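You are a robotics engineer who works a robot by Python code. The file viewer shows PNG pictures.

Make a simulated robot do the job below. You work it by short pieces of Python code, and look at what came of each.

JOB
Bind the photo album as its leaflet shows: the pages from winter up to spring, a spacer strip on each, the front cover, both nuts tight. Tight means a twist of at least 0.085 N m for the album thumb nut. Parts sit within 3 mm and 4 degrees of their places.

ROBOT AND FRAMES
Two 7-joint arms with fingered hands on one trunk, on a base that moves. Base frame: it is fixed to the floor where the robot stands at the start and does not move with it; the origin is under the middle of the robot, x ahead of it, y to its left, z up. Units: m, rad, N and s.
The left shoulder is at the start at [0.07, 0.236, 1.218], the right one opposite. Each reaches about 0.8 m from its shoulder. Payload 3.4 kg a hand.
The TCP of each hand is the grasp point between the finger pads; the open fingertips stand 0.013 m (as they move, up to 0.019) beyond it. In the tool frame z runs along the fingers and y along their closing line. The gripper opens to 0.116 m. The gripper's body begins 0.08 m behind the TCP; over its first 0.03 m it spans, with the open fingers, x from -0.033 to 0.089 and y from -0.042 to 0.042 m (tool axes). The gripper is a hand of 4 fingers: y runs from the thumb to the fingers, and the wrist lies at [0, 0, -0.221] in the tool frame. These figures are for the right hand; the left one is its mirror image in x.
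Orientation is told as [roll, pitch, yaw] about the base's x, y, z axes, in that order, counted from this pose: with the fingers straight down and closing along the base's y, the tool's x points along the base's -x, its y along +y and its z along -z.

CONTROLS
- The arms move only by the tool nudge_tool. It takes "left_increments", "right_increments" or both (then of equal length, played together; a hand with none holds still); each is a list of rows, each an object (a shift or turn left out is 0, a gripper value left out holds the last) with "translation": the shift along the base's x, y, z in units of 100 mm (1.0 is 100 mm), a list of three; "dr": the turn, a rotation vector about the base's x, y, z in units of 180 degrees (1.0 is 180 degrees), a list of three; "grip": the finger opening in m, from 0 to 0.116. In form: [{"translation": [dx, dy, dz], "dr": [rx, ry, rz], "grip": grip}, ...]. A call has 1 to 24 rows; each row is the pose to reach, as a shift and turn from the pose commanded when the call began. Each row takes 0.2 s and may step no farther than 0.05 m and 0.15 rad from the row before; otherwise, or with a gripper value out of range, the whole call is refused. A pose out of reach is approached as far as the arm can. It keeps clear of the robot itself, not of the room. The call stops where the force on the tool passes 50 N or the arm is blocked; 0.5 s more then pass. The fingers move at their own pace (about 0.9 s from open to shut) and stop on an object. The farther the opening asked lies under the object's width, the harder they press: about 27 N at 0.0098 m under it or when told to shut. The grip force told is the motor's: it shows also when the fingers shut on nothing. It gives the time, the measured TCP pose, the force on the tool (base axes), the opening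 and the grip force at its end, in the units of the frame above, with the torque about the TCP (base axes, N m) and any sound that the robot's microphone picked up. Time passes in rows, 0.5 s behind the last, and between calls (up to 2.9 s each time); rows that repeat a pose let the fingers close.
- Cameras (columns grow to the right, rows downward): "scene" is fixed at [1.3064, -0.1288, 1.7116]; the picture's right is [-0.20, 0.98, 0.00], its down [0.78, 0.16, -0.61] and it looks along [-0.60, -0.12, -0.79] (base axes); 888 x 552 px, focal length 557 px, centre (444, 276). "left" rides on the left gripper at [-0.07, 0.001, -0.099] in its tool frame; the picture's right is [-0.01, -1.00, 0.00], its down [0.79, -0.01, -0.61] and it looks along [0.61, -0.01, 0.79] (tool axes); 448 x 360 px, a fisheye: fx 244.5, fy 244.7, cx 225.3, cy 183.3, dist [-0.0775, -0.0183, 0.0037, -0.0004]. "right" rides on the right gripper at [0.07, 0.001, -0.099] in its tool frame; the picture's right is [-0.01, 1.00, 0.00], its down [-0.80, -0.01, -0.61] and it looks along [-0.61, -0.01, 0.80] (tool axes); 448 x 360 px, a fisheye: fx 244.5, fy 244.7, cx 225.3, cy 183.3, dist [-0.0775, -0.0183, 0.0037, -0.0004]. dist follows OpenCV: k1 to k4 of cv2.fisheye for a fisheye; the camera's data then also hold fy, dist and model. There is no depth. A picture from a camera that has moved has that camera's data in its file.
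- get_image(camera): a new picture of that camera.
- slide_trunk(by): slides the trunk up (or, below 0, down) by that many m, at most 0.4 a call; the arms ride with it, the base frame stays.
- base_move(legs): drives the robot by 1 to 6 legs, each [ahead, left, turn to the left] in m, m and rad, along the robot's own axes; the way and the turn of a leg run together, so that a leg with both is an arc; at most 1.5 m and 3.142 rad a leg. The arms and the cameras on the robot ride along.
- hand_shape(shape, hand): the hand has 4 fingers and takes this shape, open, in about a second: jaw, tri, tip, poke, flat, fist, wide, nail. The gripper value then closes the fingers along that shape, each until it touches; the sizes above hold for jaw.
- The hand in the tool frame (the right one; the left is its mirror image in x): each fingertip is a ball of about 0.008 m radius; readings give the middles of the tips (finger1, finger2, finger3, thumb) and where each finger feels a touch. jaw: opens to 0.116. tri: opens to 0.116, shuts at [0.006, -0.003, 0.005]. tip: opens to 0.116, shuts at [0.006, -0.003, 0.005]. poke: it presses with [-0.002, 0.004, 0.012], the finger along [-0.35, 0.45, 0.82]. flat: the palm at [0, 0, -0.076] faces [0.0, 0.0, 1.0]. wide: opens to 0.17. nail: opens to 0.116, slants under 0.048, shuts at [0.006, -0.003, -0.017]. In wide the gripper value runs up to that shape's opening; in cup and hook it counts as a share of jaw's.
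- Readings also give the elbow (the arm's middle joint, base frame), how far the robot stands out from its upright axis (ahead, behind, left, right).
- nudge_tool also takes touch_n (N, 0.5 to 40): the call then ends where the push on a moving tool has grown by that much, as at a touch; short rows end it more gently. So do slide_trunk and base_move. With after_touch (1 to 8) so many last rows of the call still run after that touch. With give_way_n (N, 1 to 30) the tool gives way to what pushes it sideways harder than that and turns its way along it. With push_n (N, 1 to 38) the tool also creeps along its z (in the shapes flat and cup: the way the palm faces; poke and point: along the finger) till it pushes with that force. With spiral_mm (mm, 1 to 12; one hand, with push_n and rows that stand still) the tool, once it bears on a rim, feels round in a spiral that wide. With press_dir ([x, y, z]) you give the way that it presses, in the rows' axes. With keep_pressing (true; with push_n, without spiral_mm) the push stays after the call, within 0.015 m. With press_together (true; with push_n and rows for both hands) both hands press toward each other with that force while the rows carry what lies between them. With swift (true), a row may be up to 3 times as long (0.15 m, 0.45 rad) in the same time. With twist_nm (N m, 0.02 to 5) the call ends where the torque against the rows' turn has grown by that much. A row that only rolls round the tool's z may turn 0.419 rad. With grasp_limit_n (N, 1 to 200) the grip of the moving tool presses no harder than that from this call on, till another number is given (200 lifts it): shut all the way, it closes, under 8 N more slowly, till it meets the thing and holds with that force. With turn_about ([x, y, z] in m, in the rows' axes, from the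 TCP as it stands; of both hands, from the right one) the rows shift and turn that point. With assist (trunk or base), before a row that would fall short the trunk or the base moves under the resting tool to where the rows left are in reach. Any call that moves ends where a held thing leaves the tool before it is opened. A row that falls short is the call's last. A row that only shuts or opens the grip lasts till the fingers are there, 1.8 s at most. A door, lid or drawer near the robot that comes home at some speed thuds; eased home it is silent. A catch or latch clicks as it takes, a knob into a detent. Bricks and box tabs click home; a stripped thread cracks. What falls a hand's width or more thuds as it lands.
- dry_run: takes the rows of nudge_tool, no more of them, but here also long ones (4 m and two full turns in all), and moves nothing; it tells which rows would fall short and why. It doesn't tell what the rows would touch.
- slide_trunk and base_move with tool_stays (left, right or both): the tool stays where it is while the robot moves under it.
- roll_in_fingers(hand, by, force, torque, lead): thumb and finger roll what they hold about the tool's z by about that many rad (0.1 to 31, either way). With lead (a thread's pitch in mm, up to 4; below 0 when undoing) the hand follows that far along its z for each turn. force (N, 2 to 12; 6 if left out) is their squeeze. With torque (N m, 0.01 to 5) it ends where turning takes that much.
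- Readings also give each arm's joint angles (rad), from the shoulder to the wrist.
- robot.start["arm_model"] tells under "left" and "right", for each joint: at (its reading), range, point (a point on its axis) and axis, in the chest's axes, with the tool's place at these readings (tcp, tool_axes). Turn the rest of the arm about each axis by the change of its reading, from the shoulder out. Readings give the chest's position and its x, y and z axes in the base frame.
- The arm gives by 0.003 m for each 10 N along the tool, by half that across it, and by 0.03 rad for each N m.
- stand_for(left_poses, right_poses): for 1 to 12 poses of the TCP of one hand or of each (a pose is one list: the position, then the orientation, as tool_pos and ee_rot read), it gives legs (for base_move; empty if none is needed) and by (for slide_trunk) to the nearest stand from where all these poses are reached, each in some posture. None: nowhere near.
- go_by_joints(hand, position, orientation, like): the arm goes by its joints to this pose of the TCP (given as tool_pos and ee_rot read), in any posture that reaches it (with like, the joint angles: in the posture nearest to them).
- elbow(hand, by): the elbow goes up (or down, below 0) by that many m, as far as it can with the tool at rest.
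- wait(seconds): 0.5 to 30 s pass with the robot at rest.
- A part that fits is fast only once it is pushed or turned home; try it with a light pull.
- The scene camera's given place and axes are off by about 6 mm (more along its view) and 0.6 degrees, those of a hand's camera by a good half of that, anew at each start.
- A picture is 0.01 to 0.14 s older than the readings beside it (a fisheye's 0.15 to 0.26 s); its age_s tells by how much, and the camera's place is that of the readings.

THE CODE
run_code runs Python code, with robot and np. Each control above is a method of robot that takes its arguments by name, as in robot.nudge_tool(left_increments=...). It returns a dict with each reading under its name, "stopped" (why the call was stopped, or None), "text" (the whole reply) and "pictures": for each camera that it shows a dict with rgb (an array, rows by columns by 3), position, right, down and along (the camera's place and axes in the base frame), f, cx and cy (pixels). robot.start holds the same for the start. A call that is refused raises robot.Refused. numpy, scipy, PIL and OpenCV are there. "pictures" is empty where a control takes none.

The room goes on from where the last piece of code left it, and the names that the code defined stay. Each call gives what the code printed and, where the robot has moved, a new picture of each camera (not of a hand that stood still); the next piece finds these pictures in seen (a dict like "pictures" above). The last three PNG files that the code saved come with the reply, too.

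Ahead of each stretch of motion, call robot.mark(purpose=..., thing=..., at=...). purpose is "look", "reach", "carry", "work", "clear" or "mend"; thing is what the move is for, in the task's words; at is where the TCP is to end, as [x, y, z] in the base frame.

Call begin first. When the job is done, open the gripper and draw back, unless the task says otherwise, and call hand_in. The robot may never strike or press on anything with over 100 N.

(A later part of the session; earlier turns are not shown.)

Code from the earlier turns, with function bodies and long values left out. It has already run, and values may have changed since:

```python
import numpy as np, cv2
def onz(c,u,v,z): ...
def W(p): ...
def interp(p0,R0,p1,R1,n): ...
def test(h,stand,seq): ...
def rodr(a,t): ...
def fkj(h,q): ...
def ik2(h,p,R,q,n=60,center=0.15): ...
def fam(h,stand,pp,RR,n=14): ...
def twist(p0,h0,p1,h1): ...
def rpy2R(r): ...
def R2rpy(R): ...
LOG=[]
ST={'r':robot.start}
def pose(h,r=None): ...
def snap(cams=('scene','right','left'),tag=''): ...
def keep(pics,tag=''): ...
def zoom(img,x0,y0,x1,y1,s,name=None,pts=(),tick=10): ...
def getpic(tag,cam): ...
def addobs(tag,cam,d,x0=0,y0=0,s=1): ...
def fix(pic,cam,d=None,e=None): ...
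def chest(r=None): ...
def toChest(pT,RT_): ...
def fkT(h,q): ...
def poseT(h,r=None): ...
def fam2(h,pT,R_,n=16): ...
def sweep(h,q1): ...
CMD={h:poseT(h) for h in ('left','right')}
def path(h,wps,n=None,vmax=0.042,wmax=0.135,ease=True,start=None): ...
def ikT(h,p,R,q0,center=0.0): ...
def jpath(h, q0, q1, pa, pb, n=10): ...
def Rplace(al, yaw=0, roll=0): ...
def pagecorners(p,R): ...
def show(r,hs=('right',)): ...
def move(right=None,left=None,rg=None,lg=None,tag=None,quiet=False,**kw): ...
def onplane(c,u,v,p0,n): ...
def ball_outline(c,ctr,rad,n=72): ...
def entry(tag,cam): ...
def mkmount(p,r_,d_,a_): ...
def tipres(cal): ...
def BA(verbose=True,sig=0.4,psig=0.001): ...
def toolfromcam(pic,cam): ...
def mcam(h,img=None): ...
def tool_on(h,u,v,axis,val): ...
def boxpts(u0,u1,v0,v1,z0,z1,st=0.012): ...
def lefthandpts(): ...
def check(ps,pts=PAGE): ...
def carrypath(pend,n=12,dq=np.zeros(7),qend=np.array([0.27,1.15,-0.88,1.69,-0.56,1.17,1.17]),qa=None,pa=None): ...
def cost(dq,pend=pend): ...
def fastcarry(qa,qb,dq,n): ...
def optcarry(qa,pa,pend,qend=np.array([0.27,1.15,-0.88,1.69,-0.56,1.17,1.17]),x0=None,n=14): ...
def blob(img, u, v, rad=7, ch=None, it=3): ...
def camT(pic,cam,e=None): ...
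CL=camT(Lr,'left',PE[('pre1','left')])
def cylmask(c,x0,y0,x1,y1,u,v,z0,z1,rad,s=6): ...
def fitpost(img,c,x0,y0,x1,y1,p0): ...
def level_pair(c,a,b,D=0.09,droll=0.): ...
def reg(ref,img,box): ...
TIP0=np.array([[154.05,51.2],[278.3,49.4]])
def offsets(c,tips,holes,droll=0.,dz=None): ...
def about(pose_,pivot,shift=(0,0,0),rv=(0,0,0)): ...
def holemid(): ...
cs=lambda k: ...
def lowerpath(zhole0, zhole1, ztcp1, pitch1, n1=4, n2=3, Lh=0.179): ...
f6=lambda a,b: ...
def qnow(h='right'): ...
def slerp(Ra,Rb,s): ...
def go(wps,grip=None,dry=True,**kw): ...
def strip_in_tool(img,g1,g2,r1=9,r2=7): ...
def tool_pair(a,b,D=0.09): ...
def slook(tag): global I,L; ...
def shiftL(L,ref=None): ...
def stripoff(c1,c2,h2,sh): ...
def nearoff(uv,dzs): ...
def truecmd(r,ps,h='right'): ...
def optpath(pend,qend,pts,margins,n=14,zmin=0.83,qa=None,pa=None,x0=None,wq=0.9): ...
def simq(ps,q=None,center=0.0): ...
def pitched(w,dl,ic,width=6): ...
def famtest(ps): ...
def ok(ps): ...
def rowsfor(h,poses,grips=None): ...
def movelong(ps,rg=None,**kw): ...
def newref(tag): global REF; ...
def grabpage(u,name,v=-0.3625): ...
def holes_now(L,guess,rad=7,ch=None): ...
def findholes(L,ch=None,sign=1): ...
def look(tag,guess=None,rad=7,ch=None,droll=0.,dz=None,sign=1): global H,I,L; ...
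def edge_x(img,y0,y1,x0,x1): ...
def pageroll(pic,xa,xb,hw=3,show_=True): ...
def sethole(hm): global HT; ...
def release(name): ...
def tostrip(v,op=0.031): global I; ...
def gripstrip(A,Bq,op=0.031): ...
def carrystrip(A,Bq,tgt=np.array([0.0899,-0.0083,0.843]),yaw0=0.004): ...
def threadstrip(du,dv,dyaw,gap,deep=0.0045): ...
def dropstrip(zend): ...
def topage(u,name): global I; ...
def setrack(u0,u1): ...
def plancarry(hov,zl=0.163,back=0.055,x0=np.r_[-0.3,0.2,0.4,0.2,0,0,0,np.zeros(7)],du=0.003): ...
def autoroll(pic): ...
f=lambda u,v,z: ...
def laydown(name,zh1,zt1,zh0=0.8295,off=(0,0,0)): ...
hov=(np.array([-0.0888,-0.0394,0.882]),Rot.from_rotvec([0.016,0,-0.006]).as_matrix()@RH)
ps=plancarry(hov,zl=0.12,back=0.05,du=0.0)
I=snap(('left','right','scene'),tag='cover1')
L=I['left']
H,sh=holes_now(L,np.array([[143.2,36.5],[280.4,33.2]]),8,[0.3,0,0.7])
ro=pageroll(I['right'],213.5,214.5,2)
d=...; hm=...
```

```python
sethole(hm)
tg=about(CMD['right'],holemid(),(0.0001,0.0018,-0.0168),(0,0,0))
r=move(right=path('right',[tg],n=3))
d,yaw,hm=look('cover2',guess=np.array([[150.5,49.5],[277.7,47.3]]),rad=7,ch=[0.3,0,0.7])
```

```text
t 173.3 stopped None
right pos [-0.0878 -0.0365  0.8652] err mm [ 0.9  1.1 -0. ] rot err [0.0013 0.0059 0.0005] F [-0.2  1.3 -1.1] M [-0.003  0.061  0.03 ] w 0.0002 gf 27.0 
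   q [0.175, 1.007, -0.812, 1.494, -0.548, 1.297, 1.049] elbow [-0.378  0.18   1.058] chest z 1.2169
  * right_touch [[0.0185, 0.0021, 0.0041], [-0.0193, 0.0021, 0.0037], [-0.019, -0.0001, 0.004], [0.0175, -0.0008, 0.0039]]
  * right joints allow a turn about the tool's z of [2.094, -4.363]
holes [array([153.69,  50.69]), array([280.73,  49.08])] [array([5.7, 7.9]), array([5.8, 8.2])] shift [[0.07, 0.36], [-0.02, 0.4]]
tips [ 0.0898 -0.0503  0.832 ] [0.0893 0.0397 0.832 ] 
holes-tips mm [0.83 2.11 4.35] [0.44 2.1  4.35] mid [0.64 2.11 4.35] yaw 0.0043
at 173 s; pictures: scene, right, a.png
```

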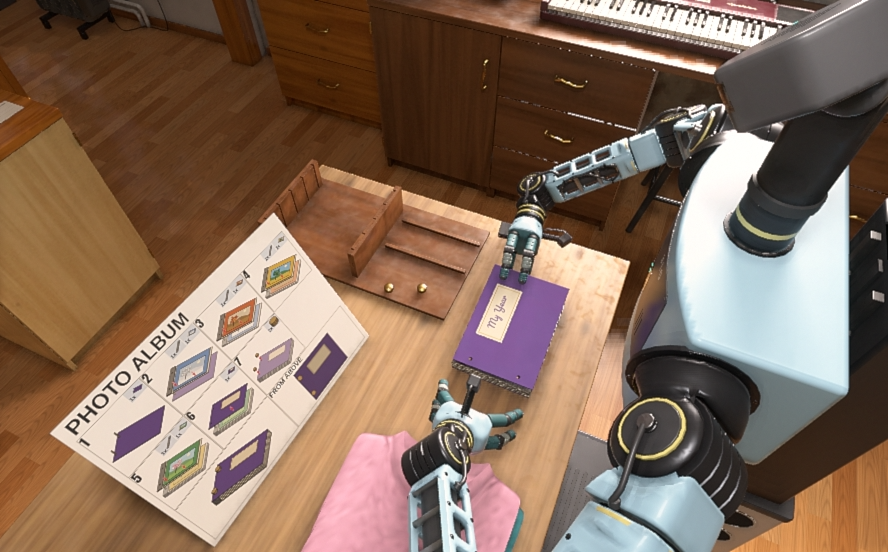

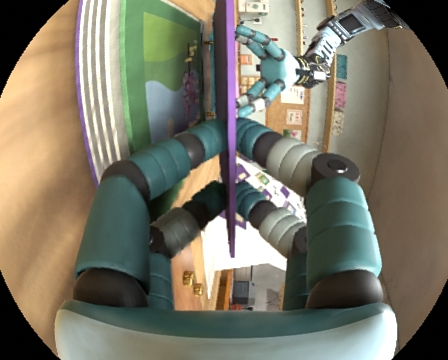

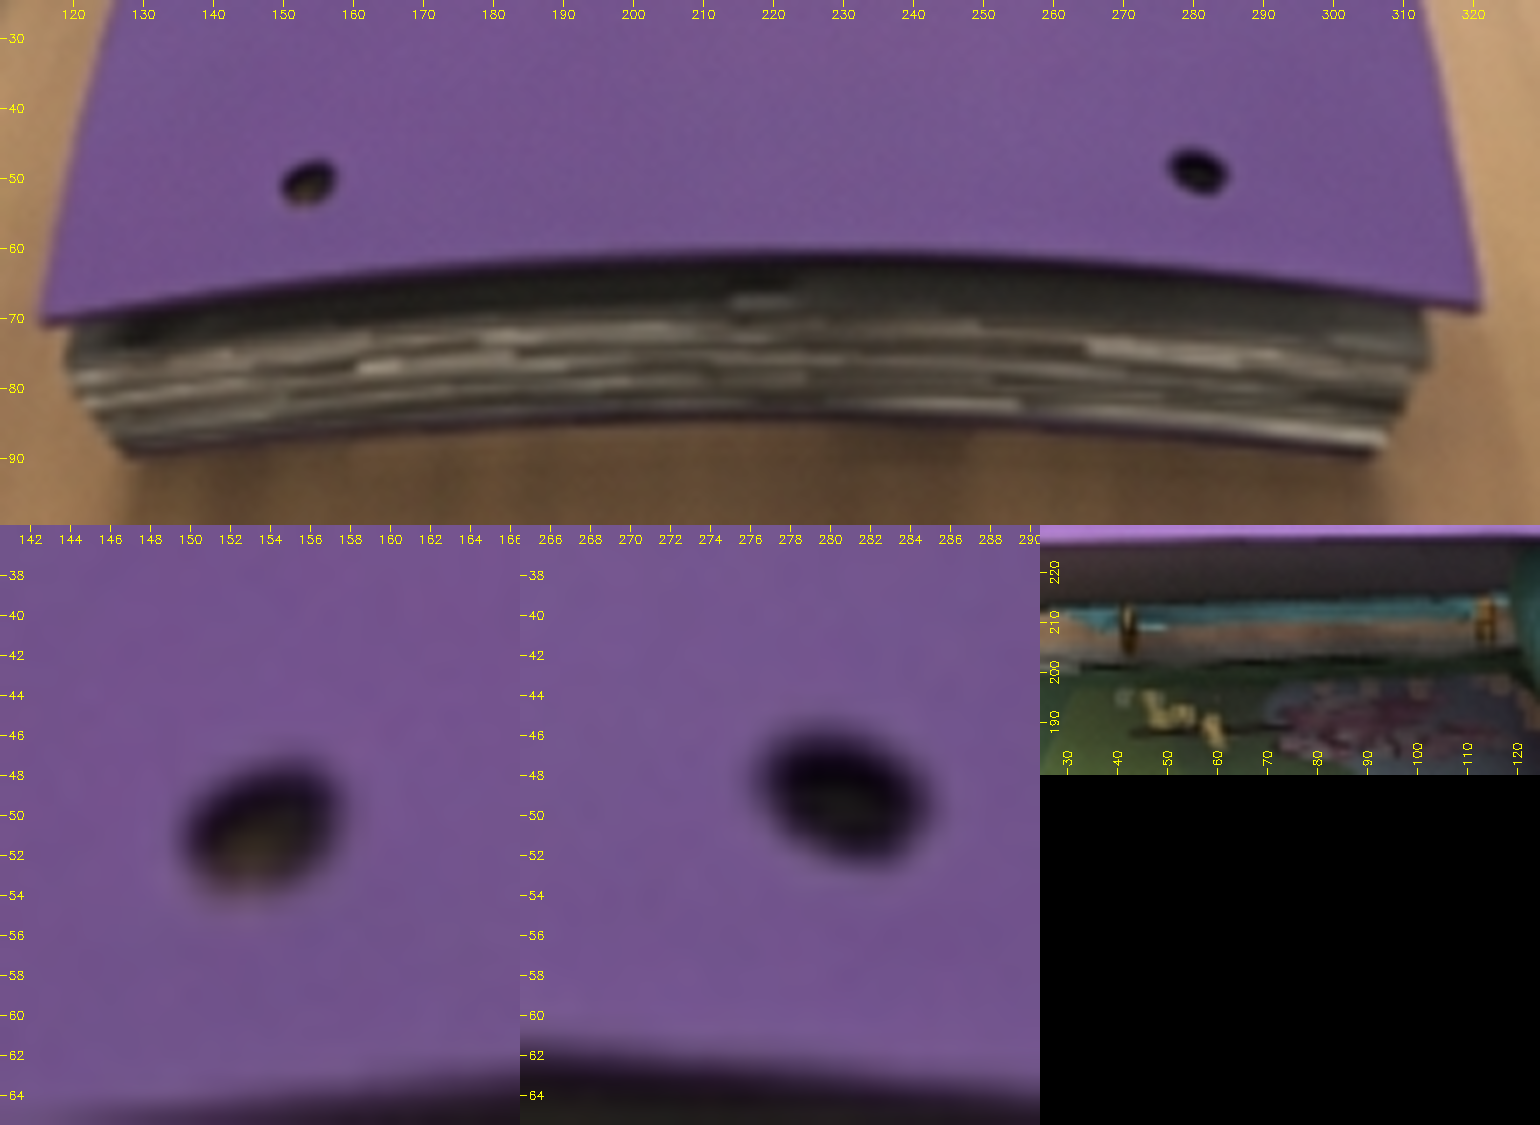

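```python
sethole(hm)
tg=about(CMD['right'],holemid(),(-0.0006,-0.0021,0.0),(0,0,-0.003))
r=move(right=[tg])
d,yaw,hm=look('cover3',guess=np.array([[151,50.5],[277.7,48.5]]),rad=7,ch=[0.3,0,0.7])
```

```text
t 173.9 stopped None
right pos [-0.0875 -0.0372  0.865 ] err mm [ 1.9  1.9 -0.2] rot err [0.0021 0.007  0.0015] F [-0.3 -0.5 -1.5] M [0.018 0.055 0.   ] w 0.0002 gf 26.9 
   q [0.18, 1.002, -0.812, 1.487, -0.55, 1.3, 1.051] elbow [-0.379  0.177  1.057] chest z 1.2169
  * right_touch [[0.0187, 0.0018, 0.0037], [-0.0194, 0.0023, 0.0045], [-0.019, -0.001, 0.0043], [0.0192, -0.0017, 0.0036]]
  * right joints allow a turn about the tool's z of [2.094, -4.363]
holes [array([153.1 ,  51.15]), array([279.87,  49.38])] [array([5.9, 8. ]), array([6.1, 8.3])] shift [[0.08, 0.34], [0.02, 0.41]]
tips [ 0.0898 -0.0503  0.832 ] [0.0893 0.0397 0.832 ] 
holes-tips mm [0.85 1.53 3.9 ] [0.48 1.53 3.9 ] mid [0.67 1.53 3.9 ] yaw 0.0041
at 174 s; pictures: scene, a.png
```

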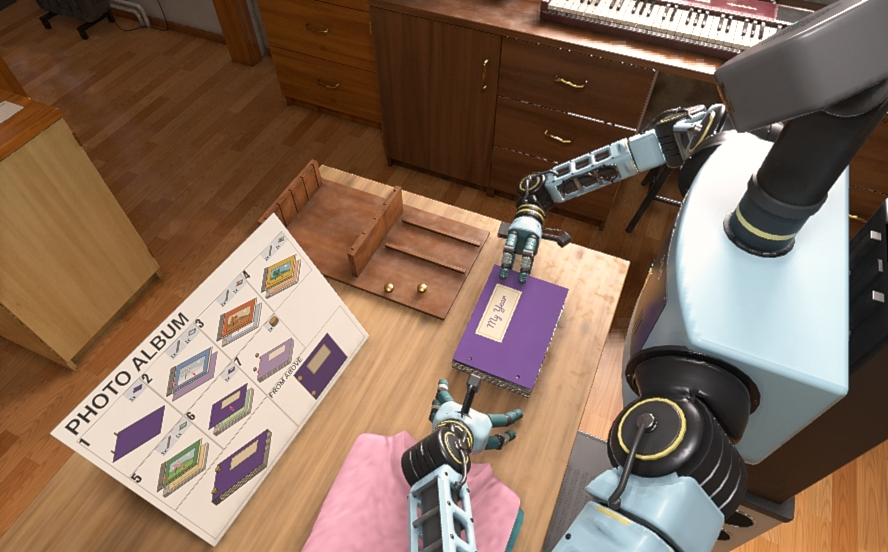

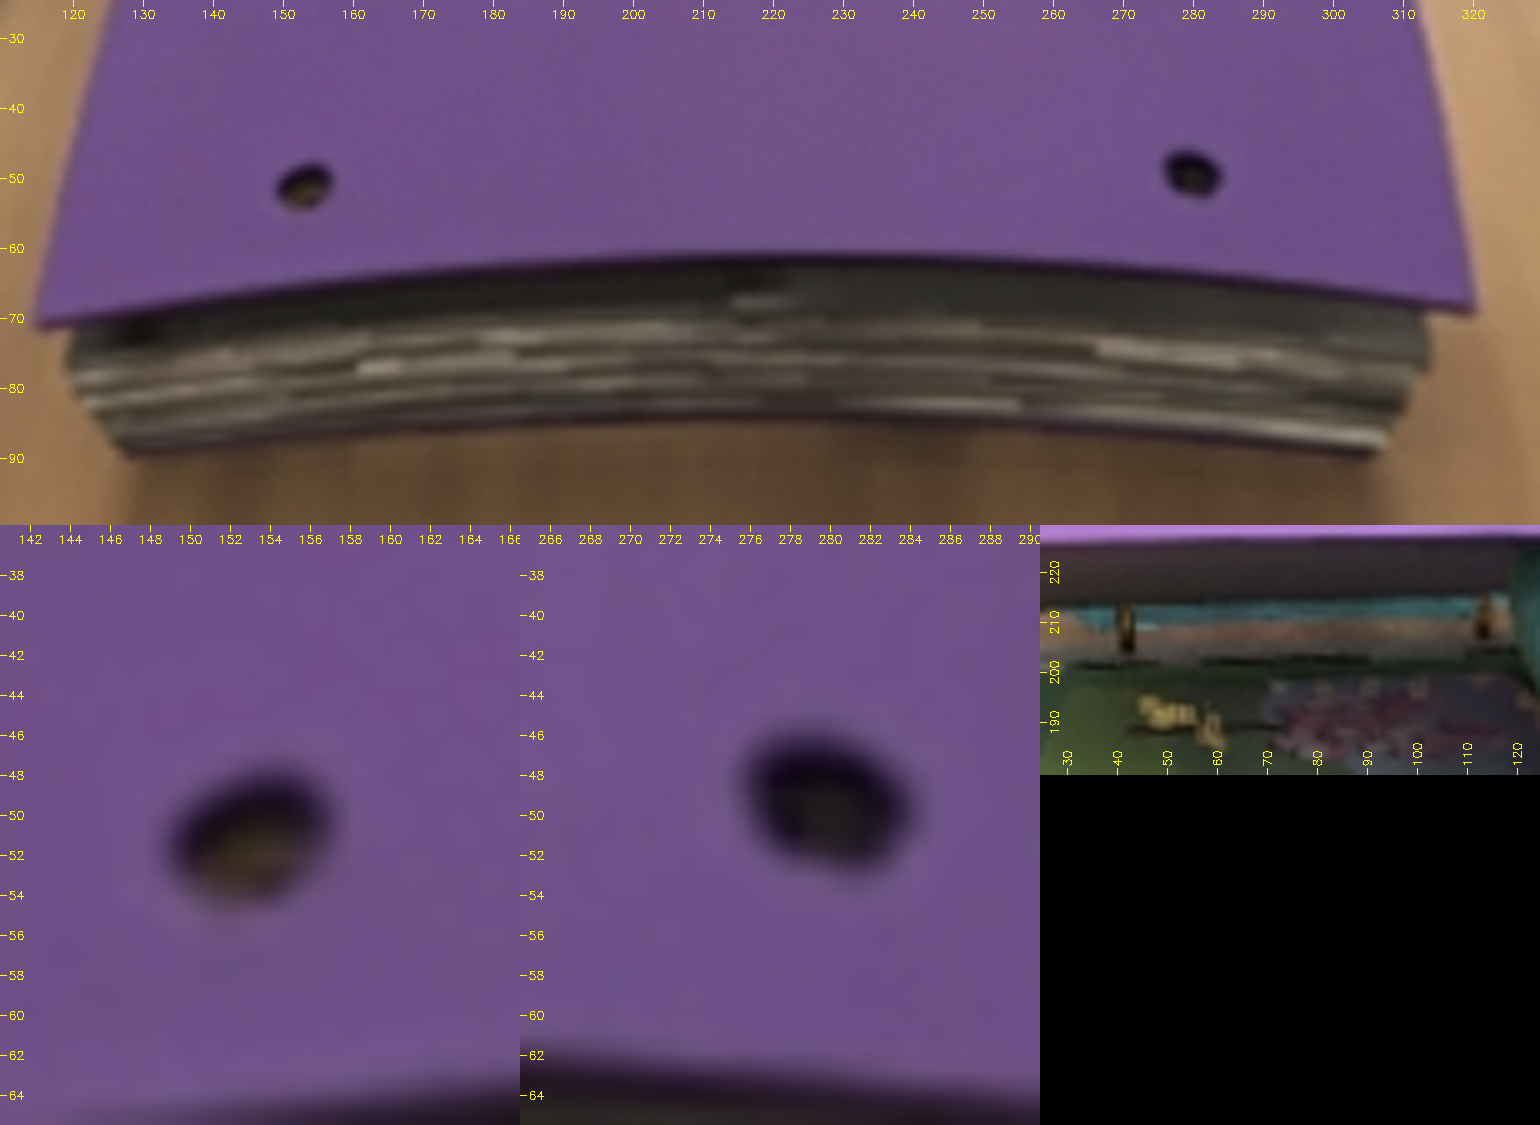

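```python
p,R=CMD['right']
a=np.array([-0.0006,-0.0014,0])
r=move(right=[(p+a,R),(p+a+[0,0,-0.002],R),(p+a+[0,0,-0.0045],R),(p+a+[0,0,-0.0065],R)])
d,yaw,hm=look('cover4',guess=np.array([[153,55],[276.5,53.5]]),rad=7,ch=[0.3,0,0.7])
```

```text
t 175.3 stopped None
right pos [-0.0878 -0.0382  0.8598] err mm [2.2 2.3 1.1] rot err [0.0014 0.0049 0.0044] F [ 0.1  0.6 -1.2] M [-0.015  0.068  0.01 ] w 0.0002 gf 27.1 
   q [0.185, 0.984, -0.819, 1.457, -0.557, 1.312, 1.042] elbow [-0.376  0.176  1.054] chest z 1.2169
  * right_touch [[0.0188, 0.002, 0.0034], [-0.0188, 0.0018, 0.0052], [-0.0192, -0.001, 0.004], [0.0194, -0.0011, 0.0039]]
  * right joints allow a turn about the tool's z of [2.094, -4.363]
holes [array([151.84,  55.56]), array([275.21,  53.23])] [array([4.9, 8.4]), array([ 5.8, 10.3])] shift [[-0.01, 0.42], [-0.03, 0.29]]
tips [ 0.0898 -0.0503  0.832 ] [0.0893 0.0397 0.832 ] 
holes-tips mm [ 0.59 -0.8  -1.82] [ 0.25 -0.8  -1.82] mid [ 0.42 -0.8  -1.82] yaw 0.0038
at 175 s; pictures: scene, right, a.png
```

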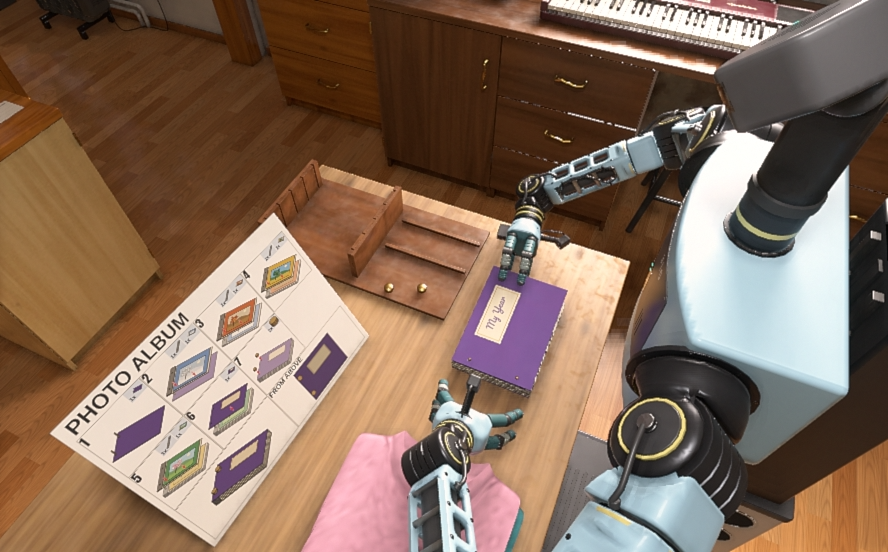

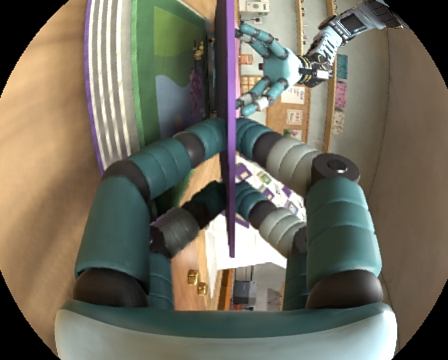

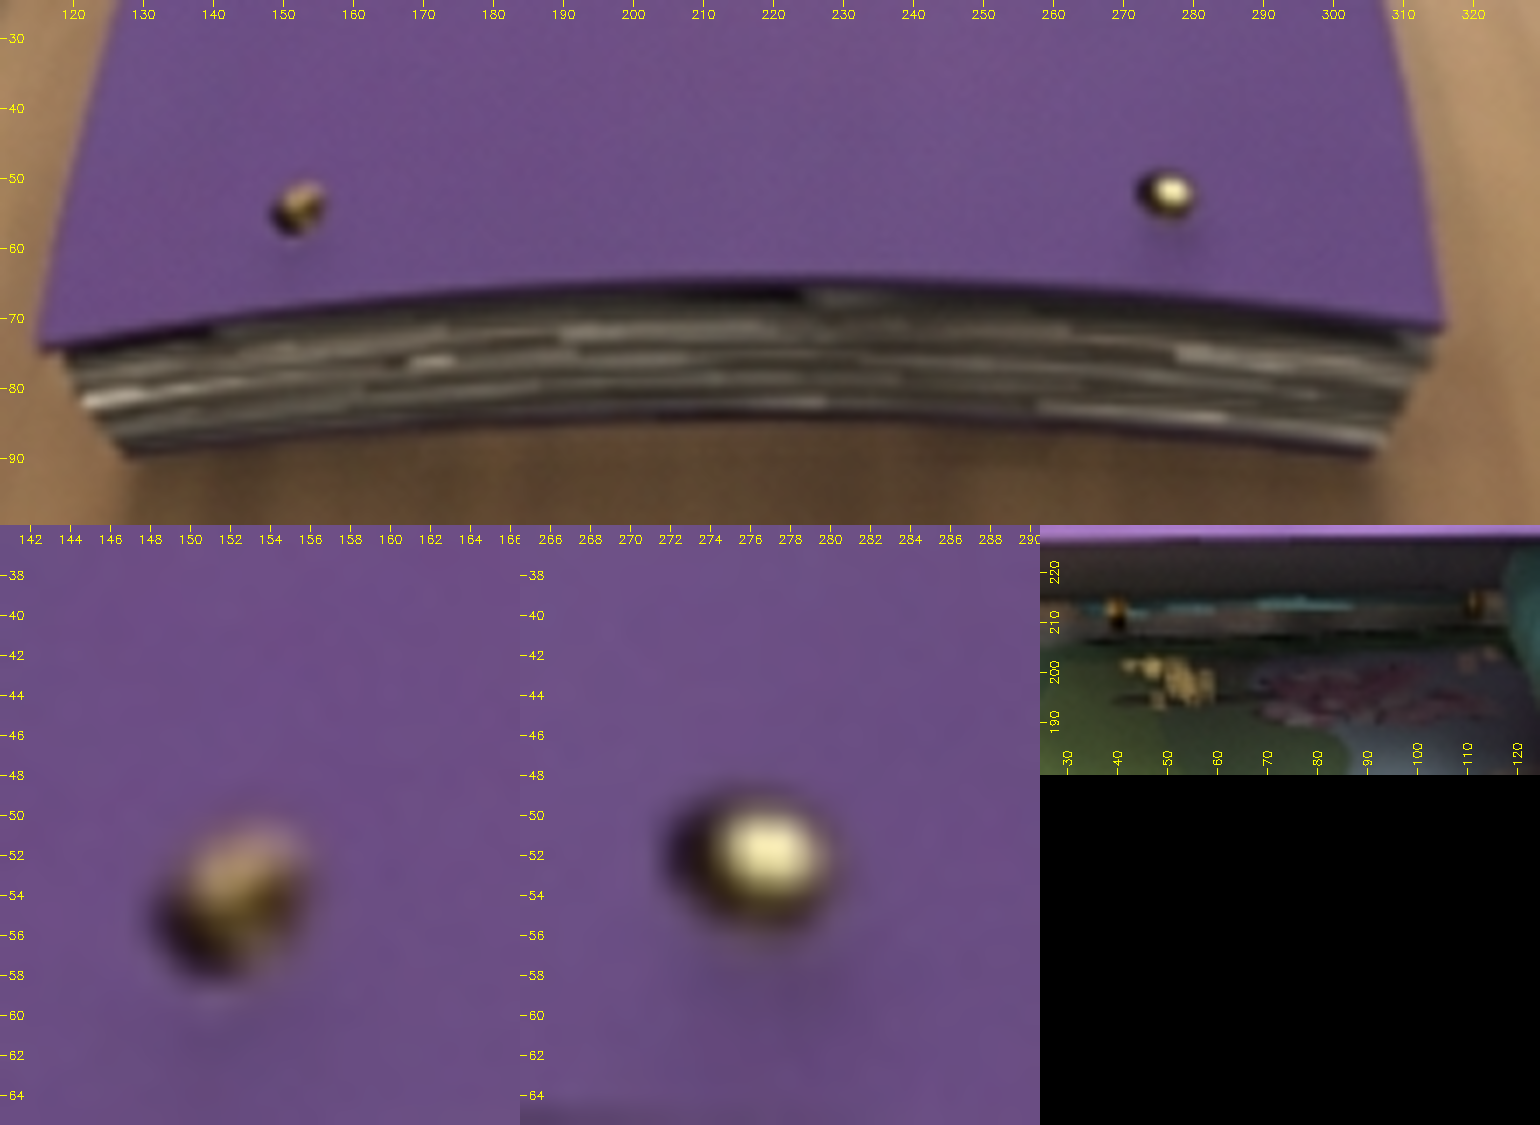

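```python
print(CMD['right'][0])
okk=laydown('cover',0.8225,0.852,zh0=0.8275,off=(0,0.0002,0))
print(okk)
```

```text
[-0.09   -0.0406  0.8587]
tilts [9.1 9.9 8.7 4.9]
t 177.3 stopped None
right pos [-0.0886 -0.0384  0.8545] err mm [1.3 1.9 1. ] rot err [ 0.0024 -0.0045  0.0019] F [0.6 1.3 0.1] M [-0.017 -0.106  0.03 ] w 0.0002 gf 26.6 
   q [0.237, 1.14, -0.867, 1.696, -0.744, 1.075, 1.264] elbow [-0.399  0.177  1.093] chest z 1.2169
  * right_touch [[0.0181, 0.0012, 0.0036], [-0.0191, 0.0019, 0.0035], [-0.0179, -0.0017, 0.0033], [0.0192, -0.0033, 0.004]]
  * right joints allow a turn about the tool's z of [1.745, -4.538]
True
at 177 s; pictures: scene, right, b.png
```

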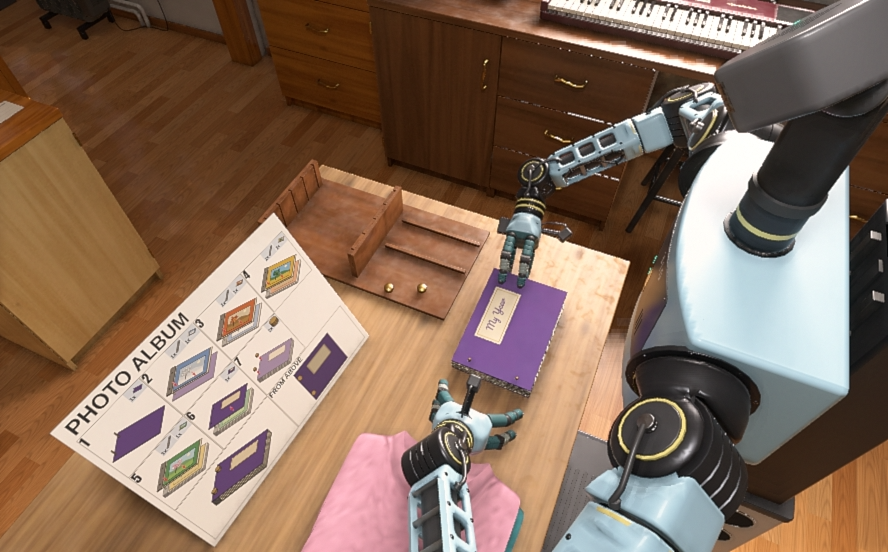

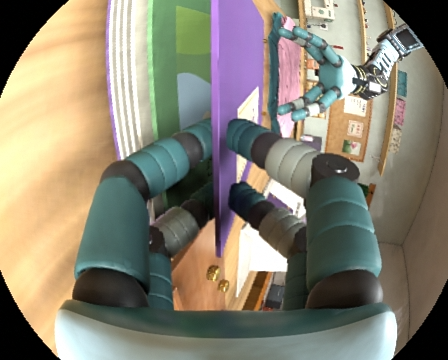

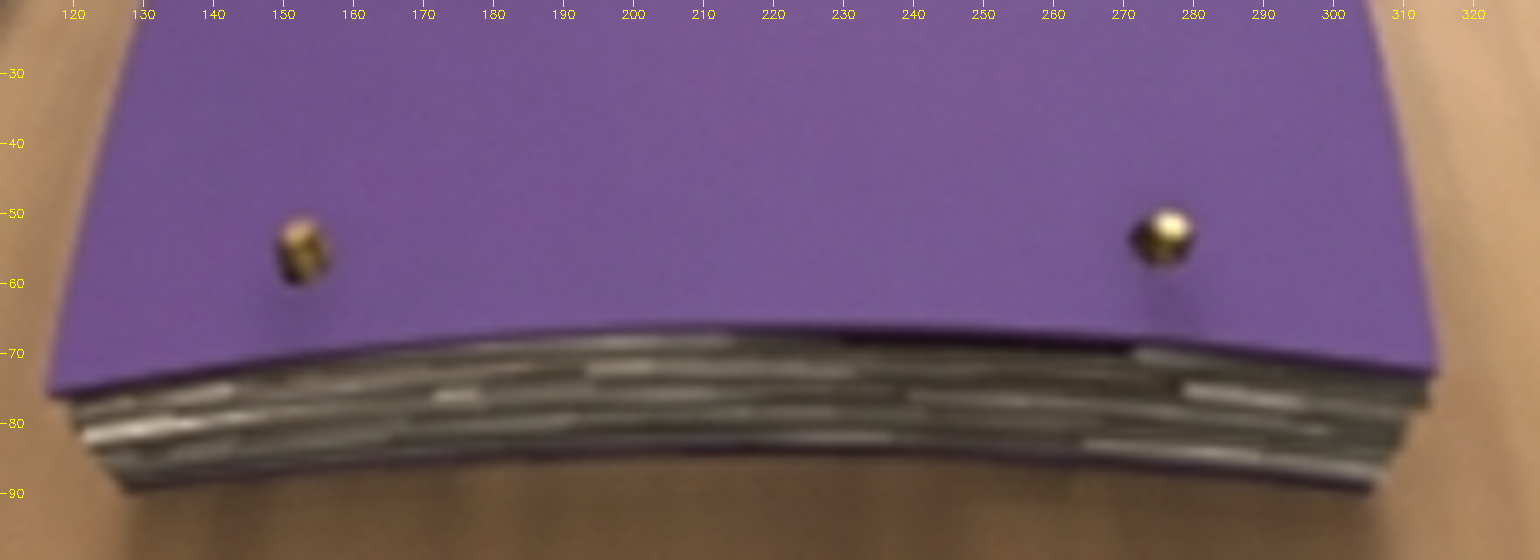

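```python
r=release('front cover')
I=snap(('left','right','scene'),tag='covered'); L=I['left']
zoom(L['rgb'],110,15,330,110,7,'a.png'); zoom(I['scene']['rgb'],350,240,600,420,6,'b.png')
```

```text
t 179.5 stopped None
right pos [-0.1331 -0.038   0.8573] err mm [ 1.8  2.4 -0.2] rot err [-0.0011  0.0001  0.0002] F [ 0.1  0.  -0.1] M [-0.021  0.047 -0.01 ] w 0.0086 gf 0.1 
   q [0.216, 1.208, -0.834, 1.63, -0.675, 1.171, 1.189] elbow [-0.408  0.188  1.108] chest z 1.2169
  * right_touch [None, None, [-0.0178, -0.0023, 0.0012], None]
  * right joints allow a turn about the tool's z of [1.92, -4.363]
at 180 s; pictures: scene, right, a.png, b.png
```

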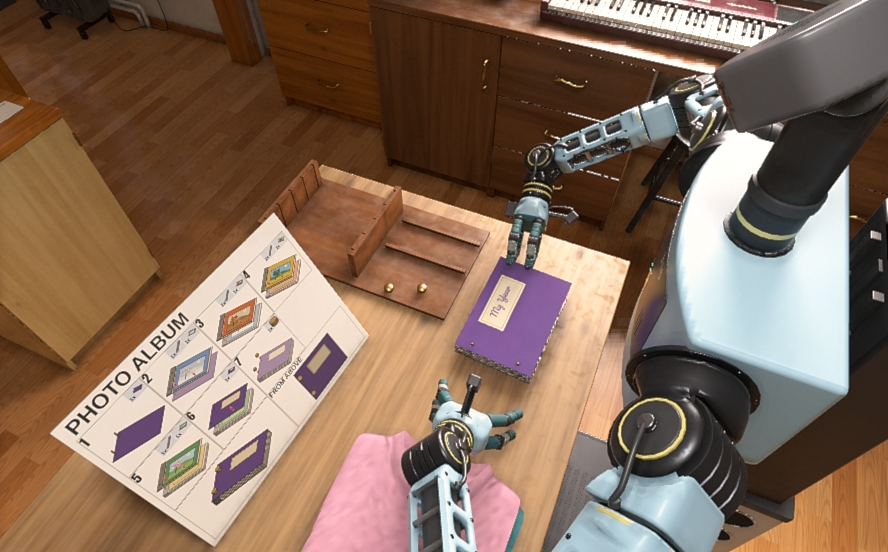

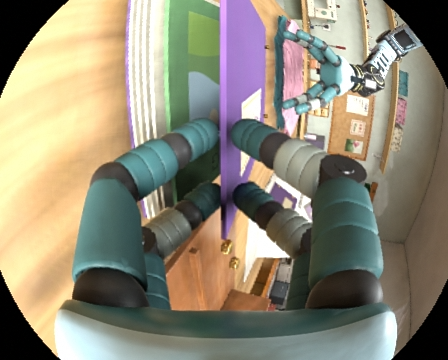

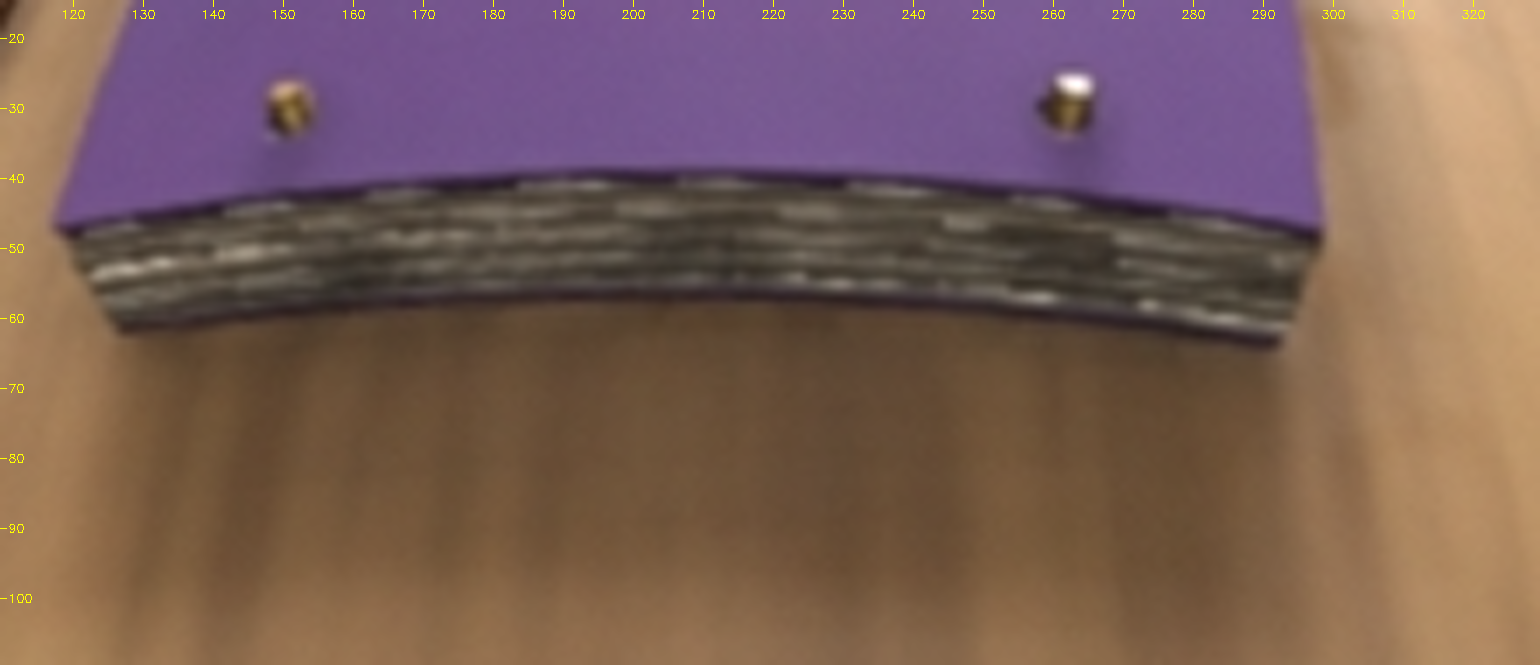

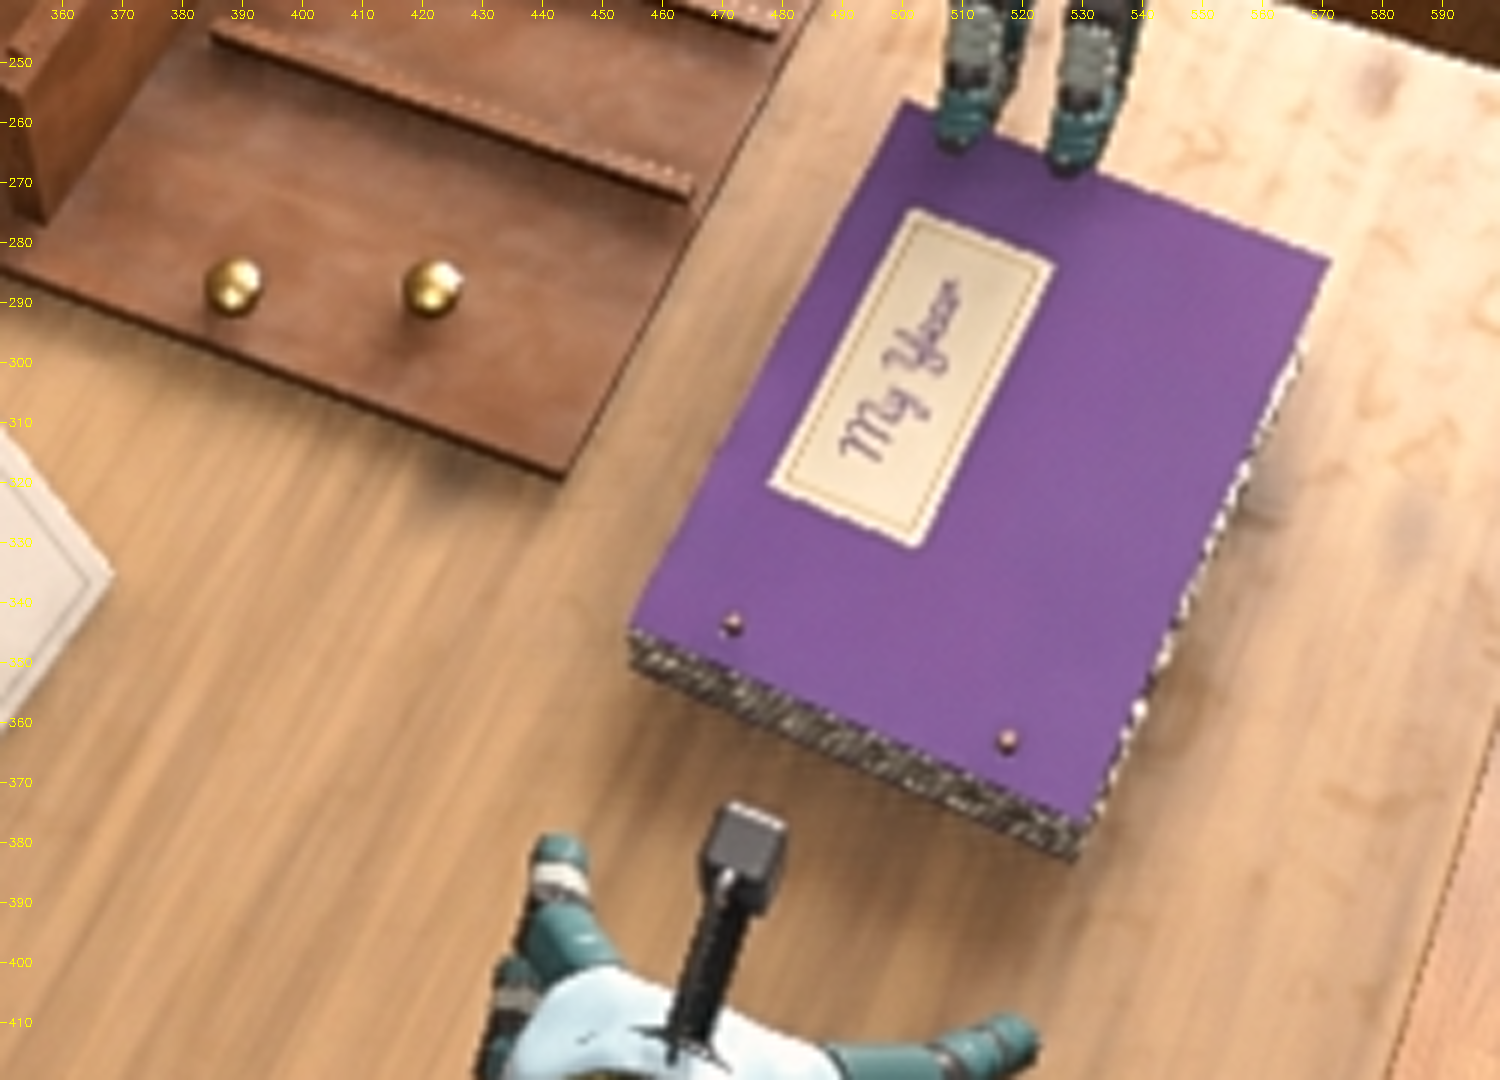

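```python
print(ST['r']['text'][:2500])
for e in LOG[-60:]:
    if e['cam']=='left': print(e['tag'],e['r'].get('right_width'),e['r'].get('time'))
zoom(I['right']['rgb'],150,90,300,270,7,'a.png')
t1,t2=level_pair(CL,(150.4+1.6,27.4-2.3),(263.0+1.6,26.7-2.3)); print(t1,t2)
print(onz(CL,150.4+1.6,27.4-2.3,0.832),onz(CL,263.0+1.6,26.7-2.3,0.832))
```

```text
time: 179.5
left_tool_pos: [0.9133, -0.1578, 0.8529]
left_ee_rot: [0.003, -0.771, 2.916]
left_ft_force: [0.6, 1.2, 0.2]
left_wrist_torque: [-0.01, 0.01, 0.02]
left_width: 0.1158
left_gripper_force: 0.0
left_shape: jaw
left_fingertips: [[-0.0193, 0.066, 0.0051], [0.0183, 0.0657, 0.0053], [0.0194, -0.0661, 0.0051], [-0.0188, -0.066, 0.0049]]
left_joint angles: [0.845, 1.288, -1.576, 2.229, -1.527, 0.56, -2.536]
left_elbow: [1.319, -0.0942, 1.149]
right_tool_pos: [0.5953, -0.1228, 0.8573]
right_ee_rot: [1.189, 0.055, -1.688]
right_ft_force: [0.1, 0.0, -0.1]
right_wrist_torque: [-0.01, 0.05, -0.01]
right_width: 0.0086
right_gripper_force: 0.1
right_shape: jaw
right_fingertips: [[0.0189, 0.0089, 0.0042], [-0.0188, 0.0113, 0.0042], [-0.0189, -0.0089, 0.0043], [0.0191, -0.0123, 0.0044]]
right_touch: [-, -, [-0.0178, -0.0023, 0.0012], -]
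right_joint angles: [0.216, 1.208, -0.834, 1.63, -0.675, 1.171, 1.189]
right_elbow: [0.3766, 0.1579, 1.1078]
right joints allow a turn about the tool's z of: [1.92, -4.363]
trunk travel left (down, up): [-0.723, 0.217]
robot x, y, heading: [0.8719, 0.1572, -1.797]
stands out: [0.412, 0.263, 0.555, 0.551]
chest position: [0.8735, 0.1571, 1.2169]
chest axes: [[-0.2201, -0.9755, -0.0017], [0.9755, -0.2201, 0.0003], [-0.0006, -0.0016, 1.0]]
s3b None None
s3c None None
s3d None None
ref3 None None
hov3 None None
hov3b None None
hov3c None None
low None None
rel3 None None
ref3s None None
s2b None None
s2c None None
ref4 None None
hov4 None None
hov4c None None
hov4d None None
hov4e None None
low None None
rel4 None None
ref4s None None
s1b None None
s1c None None
s1d None None
ref5 None None
cover1 None None
cover1 None None
cover2 None None
cover3 None None
cover4 None None
low None None
covered None None
[ 0.0579 -0.0579  0.8326] [0.0619 0.032  0.8326]
[ 0.0573 -0.0582  0.832 ] [0.0613 0.0321 0.832 ]
at 180 s; pictures: a.png
```

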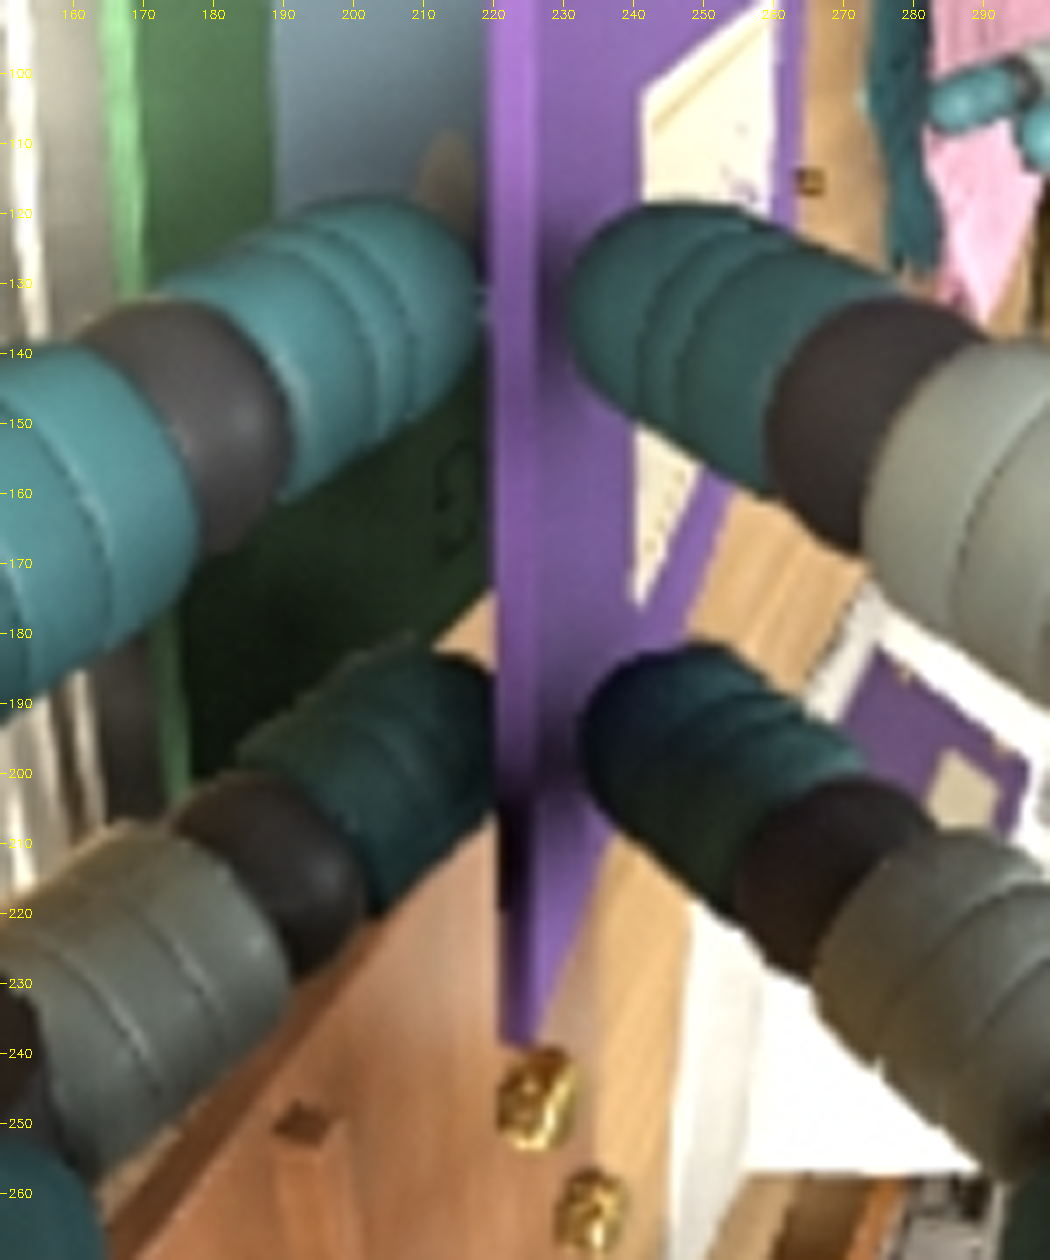

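```python
p,R=CMD['right']
robot.mark(purpose='clear',thing='front cover',at=W(p+[-0.024,0,0.0]).tolist())
r=move(right=[(p,R),(p+[-0.016,0,0.0],R),(p+[-0.024,0,0.0],R)],rg=[0.026]*3)
print(r['right_fingertips'])
I=snap(('left','right','scene'),tag='covered2'); L=I['left']
zoom(L['rgb'],110,5,330,100,7,'a.png'); zoom(I['scene']['rgb'],350,240,600,420,6,'b.png')
```

```text
t 181.1 stopped None
right pos [-0.1576 -0.038   0.8591] err mm [1.3 2.4 1.6] rot err [-0.0013  0.0021  0.0013] F [-1.1 -0.5 -0.1] M [-0.024  0.015 -0.02 ] w 0.026 gf 0.0 
   q [0.209, 1.232, -0.822, 1.58, -0.648, 1.229, 1.145] elbow [-0.413  0.185  1.114] chest z 1.2169
  * right joints allow a turn about the tool's z of [1.92, -4.363]
[[0.0192, 0.021, 0.0054], [-0.0182, 0.0205, 0.005], [-0.0184, -0.0205, 0.0052], [0.0191, -0.0206, 0.0047]]
at 181 s; pictures: scene, right, a.png, b.png
```

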